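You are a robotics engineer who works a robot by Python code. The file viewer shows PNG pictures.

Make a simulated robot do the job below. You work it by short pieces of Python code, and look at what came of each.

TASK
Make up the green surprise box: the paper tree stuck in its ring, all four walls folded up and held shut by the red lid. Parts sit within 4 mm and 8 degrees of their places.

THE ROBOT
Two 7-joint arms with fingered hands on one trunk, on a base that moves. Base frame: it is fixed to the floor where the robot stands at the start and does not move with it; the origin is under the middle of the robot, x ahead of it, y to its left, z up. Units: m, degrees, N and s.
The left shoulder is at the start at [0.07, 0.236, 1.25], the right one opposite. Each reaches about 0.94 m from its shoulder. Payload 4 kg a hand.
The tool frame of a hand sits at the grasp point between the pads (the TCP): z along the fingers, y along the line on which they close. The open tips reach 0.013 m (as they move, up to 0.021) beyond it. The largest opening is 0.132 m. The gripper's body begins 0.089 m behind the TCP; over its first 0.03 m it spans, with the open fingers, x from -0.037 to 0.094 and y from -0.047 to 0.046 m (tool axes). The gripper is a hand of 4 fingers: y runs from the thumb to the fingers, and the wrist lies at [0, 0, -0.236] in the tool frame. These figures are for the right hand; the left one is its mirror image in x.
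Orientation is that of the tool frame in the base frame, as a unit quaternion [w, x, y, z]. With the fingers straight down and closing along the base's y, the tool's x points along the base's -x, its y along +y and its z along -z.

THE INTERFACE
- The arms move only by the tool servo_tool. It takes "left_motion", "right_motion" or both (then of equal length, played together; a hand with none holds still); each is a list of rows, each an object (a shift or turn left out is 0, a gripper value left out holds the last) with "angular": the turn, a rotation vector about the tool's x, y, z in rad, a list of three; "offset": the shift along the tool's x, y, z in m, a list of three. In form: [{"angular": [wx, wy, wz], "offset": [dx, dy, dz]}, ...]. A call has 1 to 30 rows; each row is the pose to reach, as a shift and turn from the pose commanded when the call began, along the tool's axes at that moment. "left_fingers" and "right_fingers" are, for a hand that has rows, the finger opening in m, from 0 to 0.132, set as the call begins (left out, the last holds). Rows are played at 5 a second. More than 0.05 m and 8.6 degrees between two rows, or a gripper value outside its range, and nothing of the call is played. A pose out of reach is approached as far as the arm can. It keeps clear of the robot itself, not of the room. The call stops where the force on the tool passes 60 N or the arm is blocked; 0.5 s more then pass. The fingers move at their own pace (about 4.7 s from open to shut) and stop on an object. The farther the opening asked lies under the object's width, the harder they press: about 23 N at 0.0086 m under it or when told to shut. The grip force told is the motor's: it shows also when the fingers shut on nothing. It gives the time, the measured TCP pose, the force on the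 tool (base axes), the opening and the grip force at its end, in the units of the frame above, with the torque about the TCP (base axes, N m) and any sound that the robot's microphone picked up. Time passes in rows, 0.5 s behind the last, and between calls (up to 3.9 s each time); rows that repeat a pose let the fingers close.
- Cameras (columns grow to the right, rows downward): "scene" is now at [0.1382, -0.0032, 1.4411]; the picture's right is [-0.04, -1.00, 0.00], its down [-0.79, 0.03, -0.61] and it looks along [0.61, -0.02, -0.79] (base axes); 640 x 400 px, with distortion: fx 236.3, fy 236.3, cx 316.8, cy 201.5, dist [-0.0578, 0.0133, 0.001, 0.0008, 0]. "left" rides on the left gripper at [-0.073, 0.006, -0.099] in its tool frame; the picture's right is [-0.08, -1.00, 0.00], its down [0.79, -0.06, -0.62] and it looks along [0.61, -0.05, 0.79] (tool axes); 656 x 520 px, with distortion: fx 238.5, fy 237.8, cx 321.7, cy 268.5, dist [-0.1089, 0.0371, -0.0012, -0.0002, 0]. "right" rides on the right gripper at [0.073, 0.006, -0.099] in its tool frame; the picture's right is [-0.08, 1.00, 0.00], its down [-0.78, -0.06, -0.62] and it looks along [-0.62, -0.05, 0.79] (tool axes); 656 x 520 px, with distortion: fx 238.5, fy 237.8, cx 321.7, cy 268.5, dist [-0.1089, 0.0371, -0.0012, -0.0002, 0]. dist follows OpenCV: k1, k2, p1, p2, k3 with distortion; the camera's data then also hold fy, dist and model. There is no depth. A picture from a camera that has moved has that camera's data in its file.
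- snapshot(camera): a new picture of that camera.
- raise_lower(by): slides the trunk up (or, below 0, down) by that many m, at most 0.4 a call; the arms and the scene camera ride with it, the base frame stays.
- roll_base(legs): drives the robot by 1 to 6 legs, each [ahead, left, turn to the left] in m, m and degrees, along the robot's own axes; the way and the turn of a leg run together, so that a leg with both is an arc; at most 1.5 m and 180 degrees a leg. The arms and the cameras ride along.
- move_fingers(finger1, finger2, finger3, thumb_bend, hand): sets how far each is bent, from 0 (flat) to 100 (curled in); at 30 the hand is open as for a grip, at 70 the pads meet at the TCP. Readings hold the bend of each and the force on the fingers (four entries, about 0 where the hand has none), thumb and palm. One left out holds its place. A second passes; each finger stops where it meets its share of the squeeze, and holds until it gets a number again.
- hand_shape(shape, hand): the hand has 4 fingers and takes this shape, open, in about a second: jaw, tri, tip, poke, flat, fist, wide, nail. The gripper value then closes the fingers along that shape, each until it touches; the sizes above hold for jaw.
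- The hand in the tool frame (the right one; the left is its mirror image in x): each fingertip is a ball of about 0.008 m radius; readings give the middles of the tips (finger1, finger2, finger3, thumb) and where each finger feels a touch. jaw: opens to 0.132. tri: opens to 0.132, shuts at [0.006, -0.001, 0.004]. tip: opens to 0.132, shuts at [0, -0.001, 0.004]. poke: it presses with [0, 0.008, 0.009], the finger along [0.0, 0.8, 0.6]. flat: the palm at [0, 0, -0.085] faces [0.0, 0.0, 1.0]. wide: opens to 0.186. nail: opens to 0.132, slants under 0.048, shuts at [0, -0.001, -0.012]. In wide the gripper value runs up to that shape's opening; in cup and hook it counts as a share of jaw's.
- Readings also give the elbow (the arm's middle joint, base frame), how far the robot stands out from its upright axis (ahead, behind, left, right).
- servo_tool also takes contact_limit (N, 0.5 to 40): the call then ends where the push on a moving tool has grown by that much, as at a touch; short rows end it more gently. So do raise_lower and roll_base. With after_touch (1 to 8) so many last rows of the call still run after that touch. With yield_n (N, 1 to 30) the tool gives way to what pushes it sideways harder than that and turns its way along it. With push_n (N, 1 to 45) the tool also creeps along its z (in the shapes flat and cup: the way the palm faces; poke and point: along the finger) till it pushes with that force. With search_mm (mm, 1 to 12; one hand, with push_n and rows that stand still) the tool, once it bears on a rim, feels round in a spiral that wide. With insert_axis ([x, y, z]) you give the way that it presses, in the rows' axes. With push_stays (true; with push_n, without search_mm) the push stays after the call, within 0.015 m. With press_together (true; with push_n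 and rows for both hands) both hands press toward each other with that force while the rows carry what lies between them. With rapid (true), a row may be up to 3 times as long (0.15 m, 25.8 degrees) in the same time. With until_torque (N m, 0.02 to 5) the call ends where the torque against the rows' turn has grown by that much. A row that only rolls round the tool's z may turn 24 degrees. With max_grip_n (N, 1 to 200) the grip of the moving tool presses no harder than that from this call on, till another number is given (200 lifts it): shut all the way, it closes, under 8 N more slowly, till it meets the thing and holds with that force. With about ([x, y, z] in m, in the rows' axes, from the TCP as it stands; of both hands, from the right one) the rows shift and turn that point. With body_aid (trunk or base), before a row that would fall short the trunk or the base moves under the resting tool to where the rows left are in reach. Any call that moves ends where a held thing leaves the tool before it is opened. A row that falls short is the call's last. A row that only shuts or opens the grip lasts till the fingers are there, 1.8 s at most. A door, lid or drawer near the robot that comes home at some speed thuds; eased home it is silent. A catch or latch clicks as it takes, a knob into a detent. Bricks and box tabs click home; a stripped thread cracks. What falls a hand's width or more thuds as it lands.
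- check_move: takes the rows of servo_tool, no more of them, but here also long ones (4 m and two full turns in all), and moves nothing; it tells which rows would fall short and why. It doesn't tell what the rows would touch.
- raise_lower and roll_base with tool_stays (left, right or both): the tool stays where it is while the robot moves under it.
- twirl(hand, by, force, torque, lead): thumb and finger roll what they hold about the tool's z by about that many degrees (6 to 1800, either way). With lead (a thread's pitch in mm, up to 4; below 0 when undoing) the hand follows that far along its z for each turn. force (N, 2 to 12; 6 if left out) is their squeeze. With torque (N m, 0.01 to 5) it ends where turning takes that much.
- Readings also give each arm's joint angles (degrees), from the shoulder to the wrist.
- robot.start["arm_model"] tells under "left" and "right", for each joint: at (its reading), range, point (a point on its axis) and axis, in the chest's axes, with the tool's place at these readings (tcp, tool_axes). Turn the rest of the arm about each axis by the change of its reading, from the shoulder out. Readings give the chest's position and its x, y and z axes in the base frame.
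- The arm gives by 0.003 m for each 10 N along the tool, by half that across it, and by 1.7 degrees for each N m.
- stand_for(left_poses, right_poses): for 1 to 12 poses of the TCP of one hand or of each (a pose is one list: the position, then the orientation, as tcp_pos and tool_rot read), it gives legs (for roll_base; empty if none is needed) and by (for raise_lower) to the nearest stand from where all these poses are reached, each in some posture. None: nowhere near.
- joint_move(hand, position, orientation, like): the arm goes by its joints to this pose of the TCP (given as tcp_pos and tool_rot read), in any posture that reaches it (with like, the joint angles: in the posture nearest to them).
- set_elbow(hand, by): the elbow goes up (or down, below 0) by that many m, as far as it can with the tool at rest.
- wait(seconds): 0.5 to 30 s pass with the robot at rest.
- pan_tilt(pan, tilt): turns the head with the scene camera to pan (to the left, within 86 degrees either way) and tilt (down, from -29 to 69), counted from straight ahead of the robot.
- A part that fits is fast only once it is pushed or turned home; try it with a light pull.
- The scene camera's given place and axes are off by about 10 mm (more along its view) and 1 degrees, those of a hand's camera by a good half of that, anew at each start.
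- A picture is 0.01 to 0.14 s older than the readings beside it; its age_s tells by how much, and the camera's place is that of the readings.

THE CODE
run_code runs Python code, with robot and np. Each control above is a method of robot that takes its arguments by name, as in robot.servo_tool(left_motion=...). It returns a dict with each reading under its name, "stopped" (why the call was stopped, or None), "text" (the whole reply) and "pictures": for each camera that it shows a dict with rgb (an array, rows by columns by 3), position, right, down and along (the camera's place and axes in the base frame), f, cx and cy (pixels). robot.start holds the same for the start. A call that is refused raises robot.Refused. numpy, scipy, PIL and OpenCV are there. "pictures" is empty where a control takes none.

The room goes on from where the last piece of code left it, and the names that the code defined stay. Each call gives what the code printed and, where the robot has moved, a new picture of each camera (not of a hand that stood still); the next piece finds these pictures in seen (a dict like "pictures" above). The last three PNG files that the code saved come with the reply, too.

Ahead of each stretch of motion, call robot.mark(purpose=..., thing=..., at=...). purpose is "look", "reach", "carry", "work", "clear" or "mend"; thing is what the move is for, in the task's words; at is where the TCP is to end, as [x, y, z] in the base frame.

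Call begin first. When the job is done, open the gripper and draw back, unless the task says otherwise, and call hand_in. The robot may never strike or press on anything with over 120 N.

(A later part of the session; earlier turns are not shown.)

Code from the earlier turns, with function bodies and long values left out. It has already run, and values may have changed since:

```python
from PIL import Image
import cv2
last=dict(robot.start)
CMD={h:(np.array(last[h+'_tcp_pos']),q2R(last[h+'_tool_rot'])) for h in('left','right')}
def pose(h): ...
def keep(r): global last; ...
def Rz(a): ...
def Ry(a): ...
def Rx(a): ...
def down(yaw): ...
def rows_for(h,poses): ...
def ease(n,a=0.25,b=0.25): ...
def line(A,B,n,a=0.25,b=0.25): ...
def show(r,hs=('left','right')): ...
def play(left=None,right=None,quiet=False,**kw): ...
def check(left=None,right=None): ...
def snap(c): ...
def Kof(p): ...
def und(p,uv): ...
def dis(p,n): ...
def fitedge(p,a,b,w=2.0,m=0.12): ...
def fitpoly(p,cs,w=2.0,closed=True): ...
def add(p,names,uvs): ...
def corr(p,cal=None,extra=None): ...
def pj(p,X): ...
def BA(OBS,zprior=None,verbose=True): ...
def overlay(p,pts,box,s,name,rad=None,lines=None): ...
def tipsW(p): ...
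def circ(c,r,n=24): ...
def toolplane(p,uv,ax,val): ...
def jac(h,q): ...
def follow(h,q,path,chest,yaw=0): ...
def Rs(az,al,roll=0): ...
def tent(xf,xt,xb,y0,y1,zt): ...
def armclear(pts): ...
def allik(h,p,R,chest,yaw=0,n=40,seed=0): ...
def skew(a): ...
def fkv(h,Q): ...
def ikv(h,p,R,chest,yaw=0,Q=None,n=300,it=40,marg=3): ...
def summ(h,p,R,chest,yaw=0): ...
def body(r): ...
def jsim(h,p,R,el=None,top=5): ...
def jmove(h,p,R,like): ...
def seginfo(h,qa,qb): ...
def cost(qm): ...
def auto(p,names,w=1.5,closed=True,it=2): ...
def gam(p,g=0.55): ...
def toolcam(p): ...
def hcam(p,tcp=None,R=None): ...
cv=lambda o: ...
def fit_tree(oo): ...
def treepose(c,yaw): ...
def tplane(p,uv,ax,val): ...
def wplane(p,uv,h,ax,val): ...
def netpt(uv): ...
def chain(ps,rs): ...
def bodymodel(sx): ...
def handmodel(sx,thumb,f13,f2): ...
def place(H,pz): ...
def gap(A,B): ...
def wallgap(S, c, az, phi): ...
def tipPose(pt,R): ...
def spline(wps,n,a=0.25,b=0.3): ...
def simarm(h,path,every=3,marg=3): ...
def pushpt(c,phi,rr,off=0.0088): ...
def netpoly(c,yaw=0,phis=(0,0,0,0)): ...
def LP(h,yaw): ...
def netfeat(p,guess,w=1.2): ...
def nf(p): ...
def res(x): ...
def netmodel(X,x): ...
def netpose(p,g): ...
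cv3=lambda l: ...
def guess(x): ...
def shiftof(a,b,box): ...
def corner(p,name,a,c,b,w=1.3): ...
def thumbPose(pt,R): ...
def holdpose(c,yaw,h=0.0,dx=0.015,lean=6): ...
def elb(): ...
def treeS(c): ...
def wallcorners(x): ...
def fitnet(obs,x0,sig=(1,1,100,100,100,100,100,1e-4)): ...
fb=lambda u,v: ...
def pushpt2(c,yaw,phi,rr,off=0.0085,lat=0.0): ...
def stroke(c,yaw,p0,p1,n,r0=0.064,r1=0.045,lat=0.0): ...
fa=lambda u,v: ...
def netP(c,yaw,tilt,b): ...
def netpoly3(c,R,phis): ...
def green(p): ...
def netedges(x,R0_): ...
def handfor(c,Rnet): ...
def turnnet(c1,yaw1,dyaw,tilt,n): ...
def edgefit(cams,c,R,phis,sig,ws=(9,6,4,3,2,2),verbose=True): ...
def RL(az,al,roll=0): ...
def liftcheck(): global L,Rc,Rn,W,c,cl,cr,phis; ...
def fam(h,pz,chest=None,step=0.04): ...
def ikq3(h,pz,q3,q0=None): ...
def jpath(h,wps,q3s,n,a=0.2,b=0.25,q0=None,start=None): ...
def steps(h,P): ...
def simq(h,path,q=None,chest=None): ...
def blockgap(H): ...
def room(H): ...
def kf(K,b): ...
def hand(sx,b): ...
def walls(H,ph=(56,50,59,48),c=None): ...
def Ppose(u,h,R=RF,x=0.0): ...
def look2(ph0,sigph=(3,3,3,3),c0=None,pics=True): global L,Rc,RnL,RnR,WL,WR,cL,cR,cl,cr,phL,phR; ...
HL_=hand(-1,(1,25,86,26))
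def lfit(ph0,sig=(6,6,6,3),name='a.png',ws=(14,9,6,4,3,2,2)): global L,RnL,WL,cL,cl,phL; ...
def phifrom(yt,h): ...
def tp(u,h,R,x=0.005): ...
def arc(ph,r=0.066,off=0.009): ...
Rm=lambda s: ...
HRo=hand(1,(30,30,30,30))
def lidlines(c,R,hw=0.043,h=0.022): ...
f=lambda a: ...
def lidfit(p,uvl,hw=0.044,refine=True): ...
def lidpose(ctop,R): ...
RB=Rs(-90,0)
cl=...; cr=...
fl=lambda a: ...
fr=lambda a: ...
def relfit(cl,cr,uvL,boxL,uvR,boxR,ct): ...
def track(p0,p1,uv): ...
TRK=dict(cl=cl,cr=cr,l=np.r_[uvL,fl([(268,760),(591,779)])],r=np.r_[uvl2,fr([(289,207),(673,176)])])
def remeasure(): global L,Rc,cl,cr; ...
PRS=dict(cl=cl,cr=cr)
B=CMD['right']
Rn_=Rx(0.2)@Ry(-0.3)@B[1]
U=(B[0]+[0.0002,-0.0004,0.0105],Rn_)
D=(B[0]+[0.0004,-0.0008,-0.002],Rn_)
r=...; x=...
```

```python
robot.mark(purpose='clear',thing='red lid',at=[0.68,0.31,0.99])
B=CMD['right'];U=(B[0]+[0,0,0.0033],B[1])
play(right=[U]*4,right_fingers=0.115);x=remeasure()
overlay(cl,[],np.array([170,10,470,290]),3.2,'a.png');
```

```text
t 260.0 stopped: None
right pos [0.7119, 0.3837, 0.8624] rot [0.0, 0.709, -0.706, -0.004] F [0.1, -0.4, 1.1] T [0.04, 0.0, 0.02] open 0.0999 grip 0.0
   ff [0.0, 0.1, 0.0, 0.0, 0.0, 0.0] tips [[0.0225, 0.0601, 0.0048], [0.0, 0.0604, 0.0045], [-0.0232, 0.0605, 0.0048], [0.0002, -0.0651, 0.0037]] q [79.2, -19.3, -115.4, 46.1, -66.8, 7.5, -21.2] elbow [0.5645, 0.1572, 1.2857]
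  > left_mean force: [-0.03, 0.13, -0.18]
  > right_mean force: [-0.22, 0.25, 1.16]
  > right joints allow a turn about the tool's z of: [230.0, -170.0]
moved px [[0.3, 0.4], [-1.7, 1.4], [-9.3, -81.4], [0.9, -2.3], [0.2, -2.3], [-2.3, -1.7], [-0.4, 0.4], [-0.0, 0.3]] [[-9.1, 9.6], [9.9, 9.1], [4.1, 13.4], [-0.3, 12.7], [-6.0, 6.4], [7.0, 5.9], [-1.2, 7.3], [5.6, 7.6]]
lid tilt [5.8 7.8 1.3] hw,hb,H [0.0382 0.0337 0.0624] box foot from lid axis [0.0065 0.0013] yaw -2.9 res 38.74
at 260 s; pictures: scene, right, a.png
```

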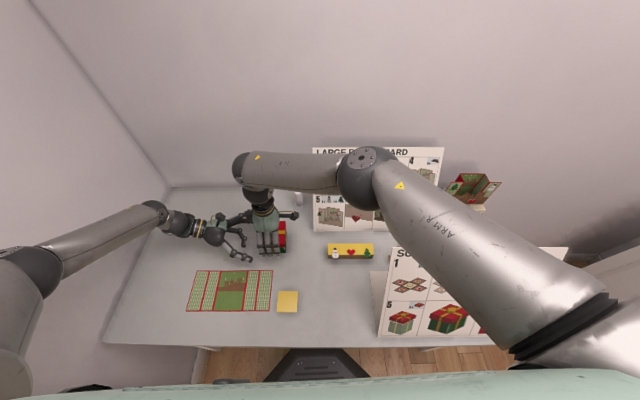

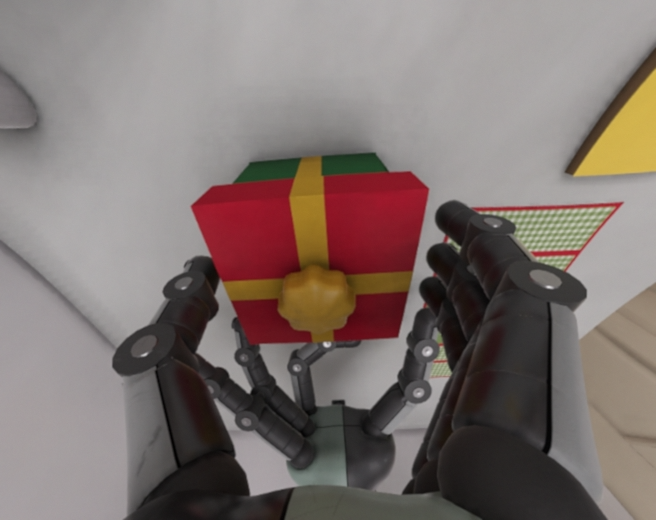

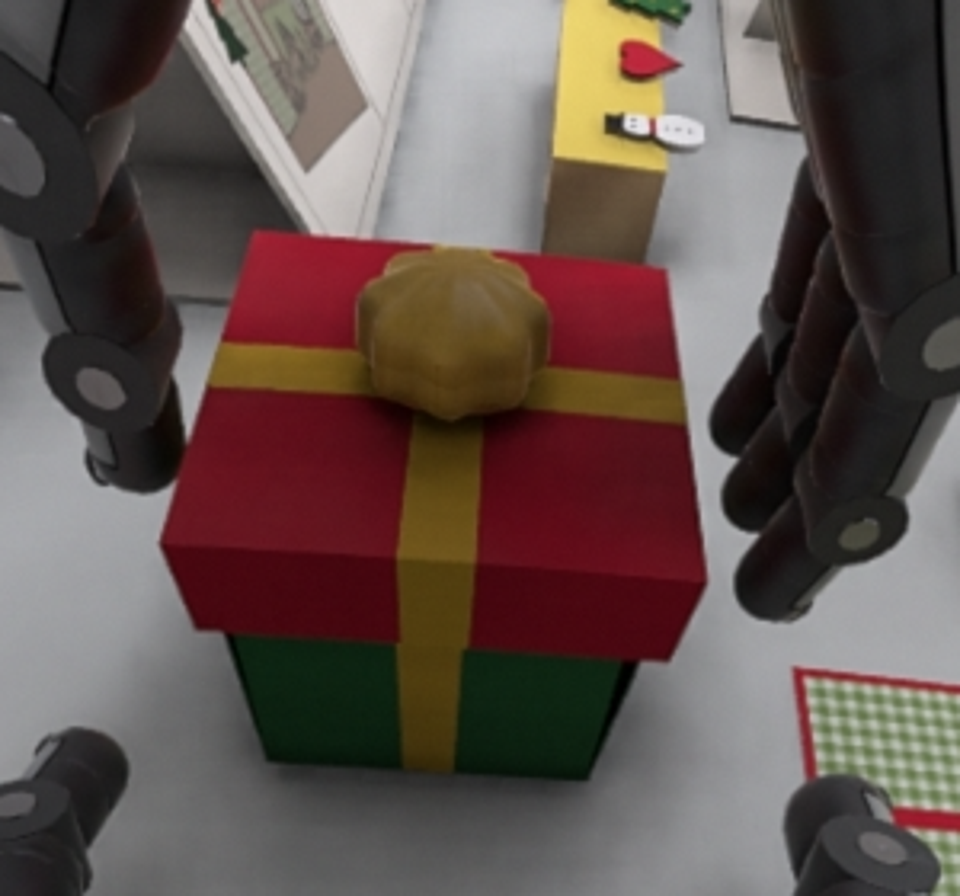

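```python
uvL=fl([(252,230),(667,270),(706,582),(161,543),(196,629),(669,660)]);b=track(TRK['cr'],cr,TRK['r']);b[:4]=fitpoly(cr,b[:4],w=2.5)
overlay(cr,[],np.array([160,90,480,360]),3.2,'b.png');FINAL=dict(cl=cl,cr=cr)
x=relfit(cl,cr,uvL,fl([(267,761),(590,779)]),b[:6],b[6:],np.array([0.7155,0.383,0.879]))
B=CMD['right'];A=CMD['left']
PR=spline([B,(B[0]+[0,0,0.025],B[1]),(B[0]+[-0.002,-0.012,0.065],B[1]),(np.array([0.68,0.31,0.99]),RB)],12,0.3,0.3)
PL=line(A,(A[0]+[-0.005,0.055,0.035],A[1]),12,0.3,0.3)
oL=simq('left',PL);oR=simq('right',PR);ey=max(p[3][1] for q,p in oL);rm=[room(place(HRo,s)) for s in PR]
print(ey,max(p[5][1] for q,p in oL),min(armclear(p)[0] for q,p in oR),{k:min(r[k] for r in rm) for k in rm[0]},min(gap(place(HRo,a),place(HL_,b_)) for a,b_ in zip(PR,PL)))
t=robot.check_move(left_motion=rows_for('left',PL),right_motion=rows_for('right',PR))['text'];print(t[:40])
if ey<0.775 and 'every row' in t:
    play(left=PL,right=PR,left_fingers=0.132,right_fingers=0.132)
    L=snap('left');cl=hcam(L);Rc=snap('right');cr=hcam(Rc);S=snap('scene')
    ims=[]
    for p,w in((cl,85),(cr,85),(corr(S),32)):
        uv=pj(p,np.array([0.715,0.384,0.85]))[0].astype(int);ims.append(cv2.resize(overlay(p,[],np.r_[uv-w,uv+w],4,None),(500,500)))
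    Image.fromarray(np.hstack(ims)).save('a.png')
```

```text
lid tilt [0.1 0.  0.2] hw,hb,H [0.0433 0.0405 0.0783] box foot from lid axis [0.001  0.0004] yaw 0.1 res 0.7
0.7450048229823891 0.7176970632170849 0.147 {'desk': 0.052, 'block': 0.139, 'c1': 0.175, 'c2': 0.104} 0.035626448813216485
every row is in reach
left fingertips at
t 263.0 stopped: None
left pos [0.7034, 0.5073, 0.8825] rot [0.358, 0.61, 0.609, -0.359] F [0.0, -0.2, 0.3] T [-0.01, 0.02, -0.01] open 0.1318 grip 0.1
   ff [0.1, 0.1, 0.0, 0.0, 0.1, 0.0] tips [[-0.0231, 0.0731, 0.0048], [0.0003, 0.0734, 0.006], [0.0232, 0.0734, 0.0049], [0.0, -0.0766, 0.0035]] q [56.1, 53.9, -88.9, 65.6, -43.6, 52.7, 105.8] elbow [0.4479, 0.7506, 1.2307]
right pos [0.6785, 0.3106, 0.9904] rot [0.001, 0.709, -0.706, -0.001] F [-0.7, -0.6, 0.4] T [0.01, -0.01, 0.01] open 0.1319 grip 0.0
   ff [0.0, 0.0, 0.0, 0.0, 0.0, 0.0] tips [[0.0233, 0.0742, 0.0052], [-0.0004, 0.0733, 0.005], [-0.0233, 0.0747, 0.0048], [0.0002, -0.0762, 0.0042]] q [99.2, -0.8, -111.8, 86.4, -68.6, 10.4, -2.8] elbow [0.5979, 0.0498, 1.4008]
  > left joints allow a turn about the tool's z of: [330.0, -90.0]
  > right joints allow a turn about the tool's z of: [180.0, -190.0]
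at 263 s; pictures: scene, right, left, b.png, a.png
```

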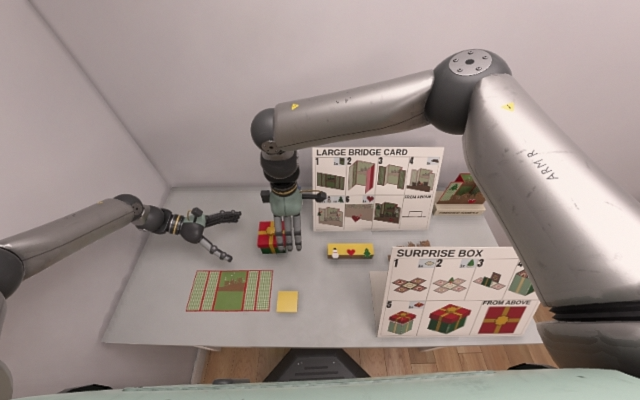

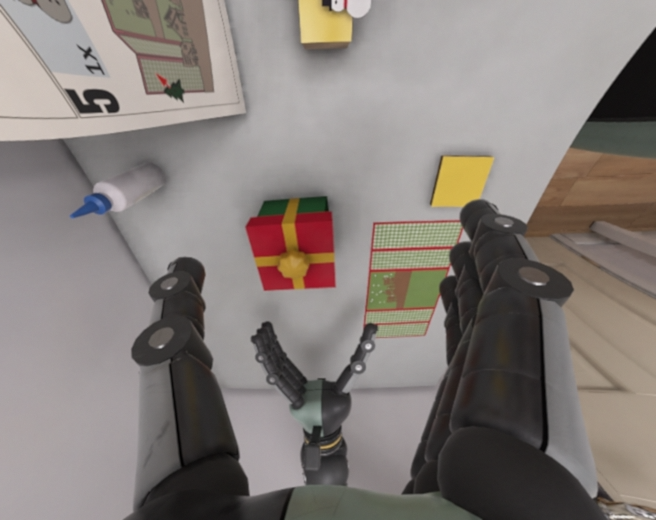

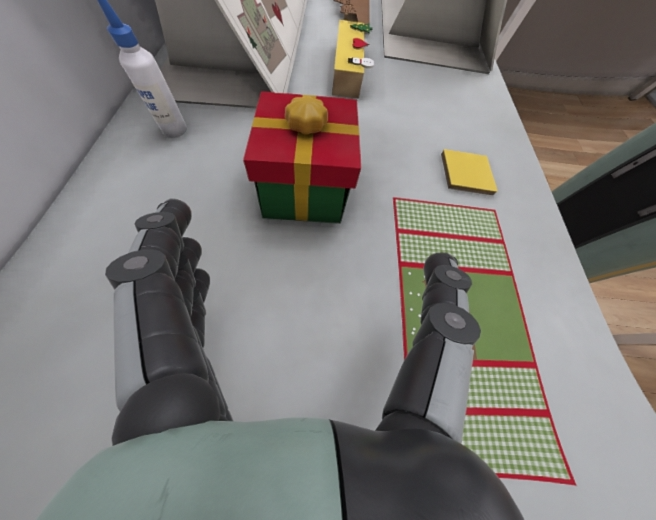

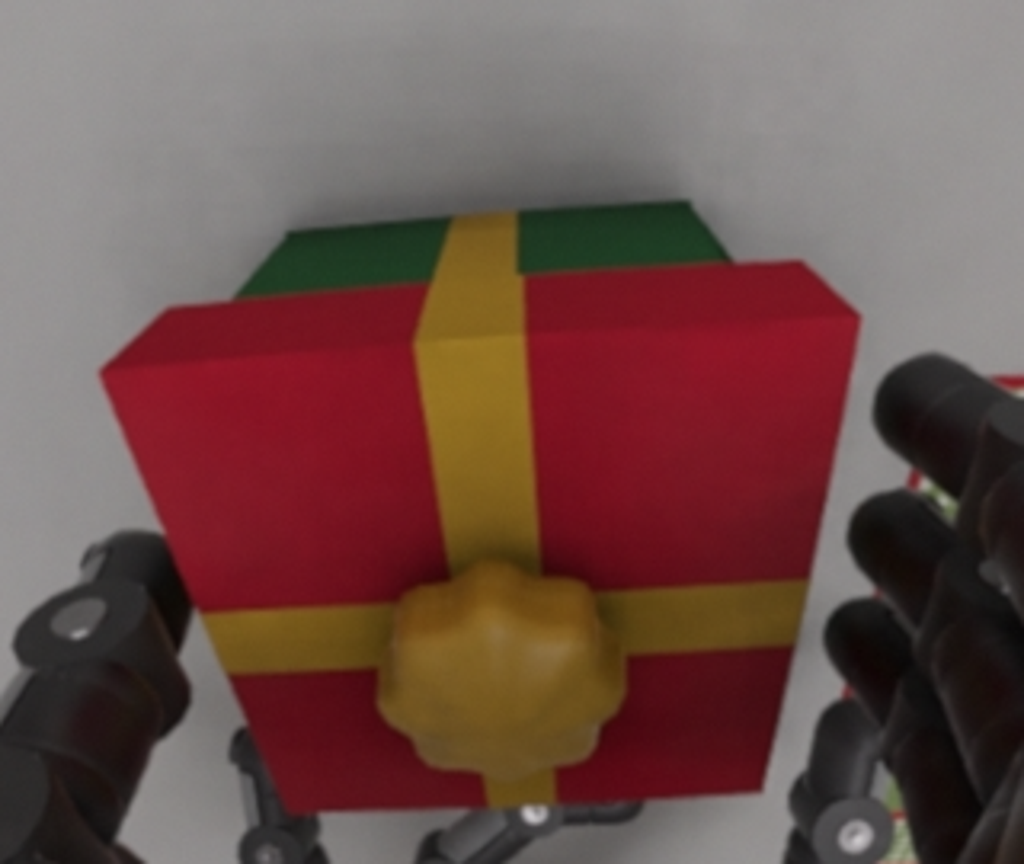

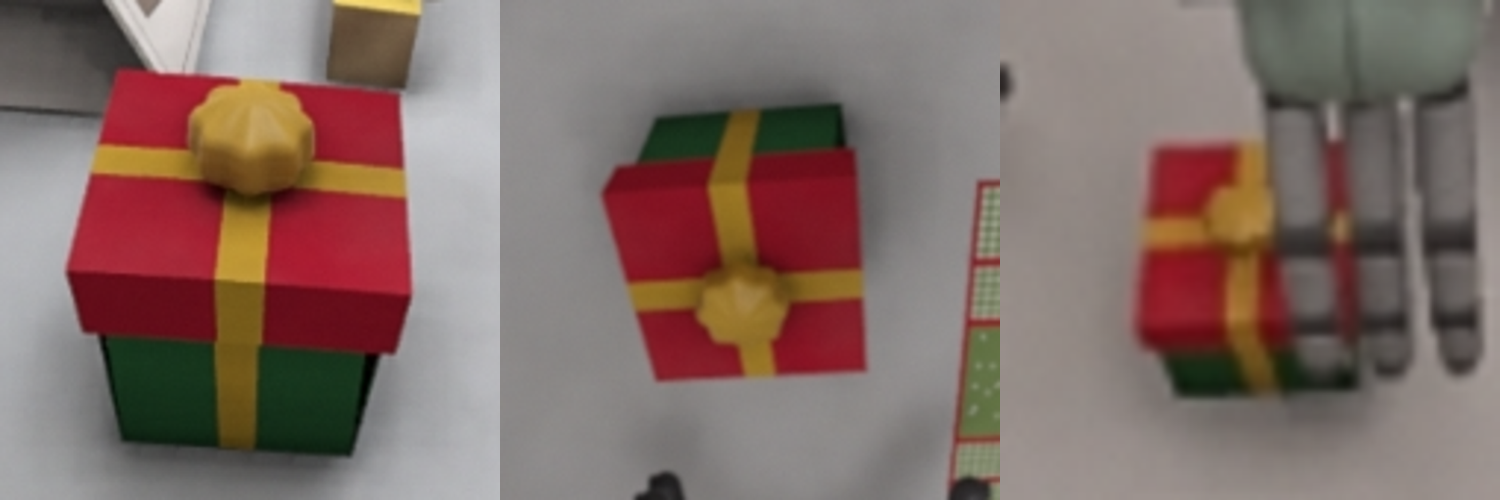

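Request:
hand_in()

```text
Handed in.
```

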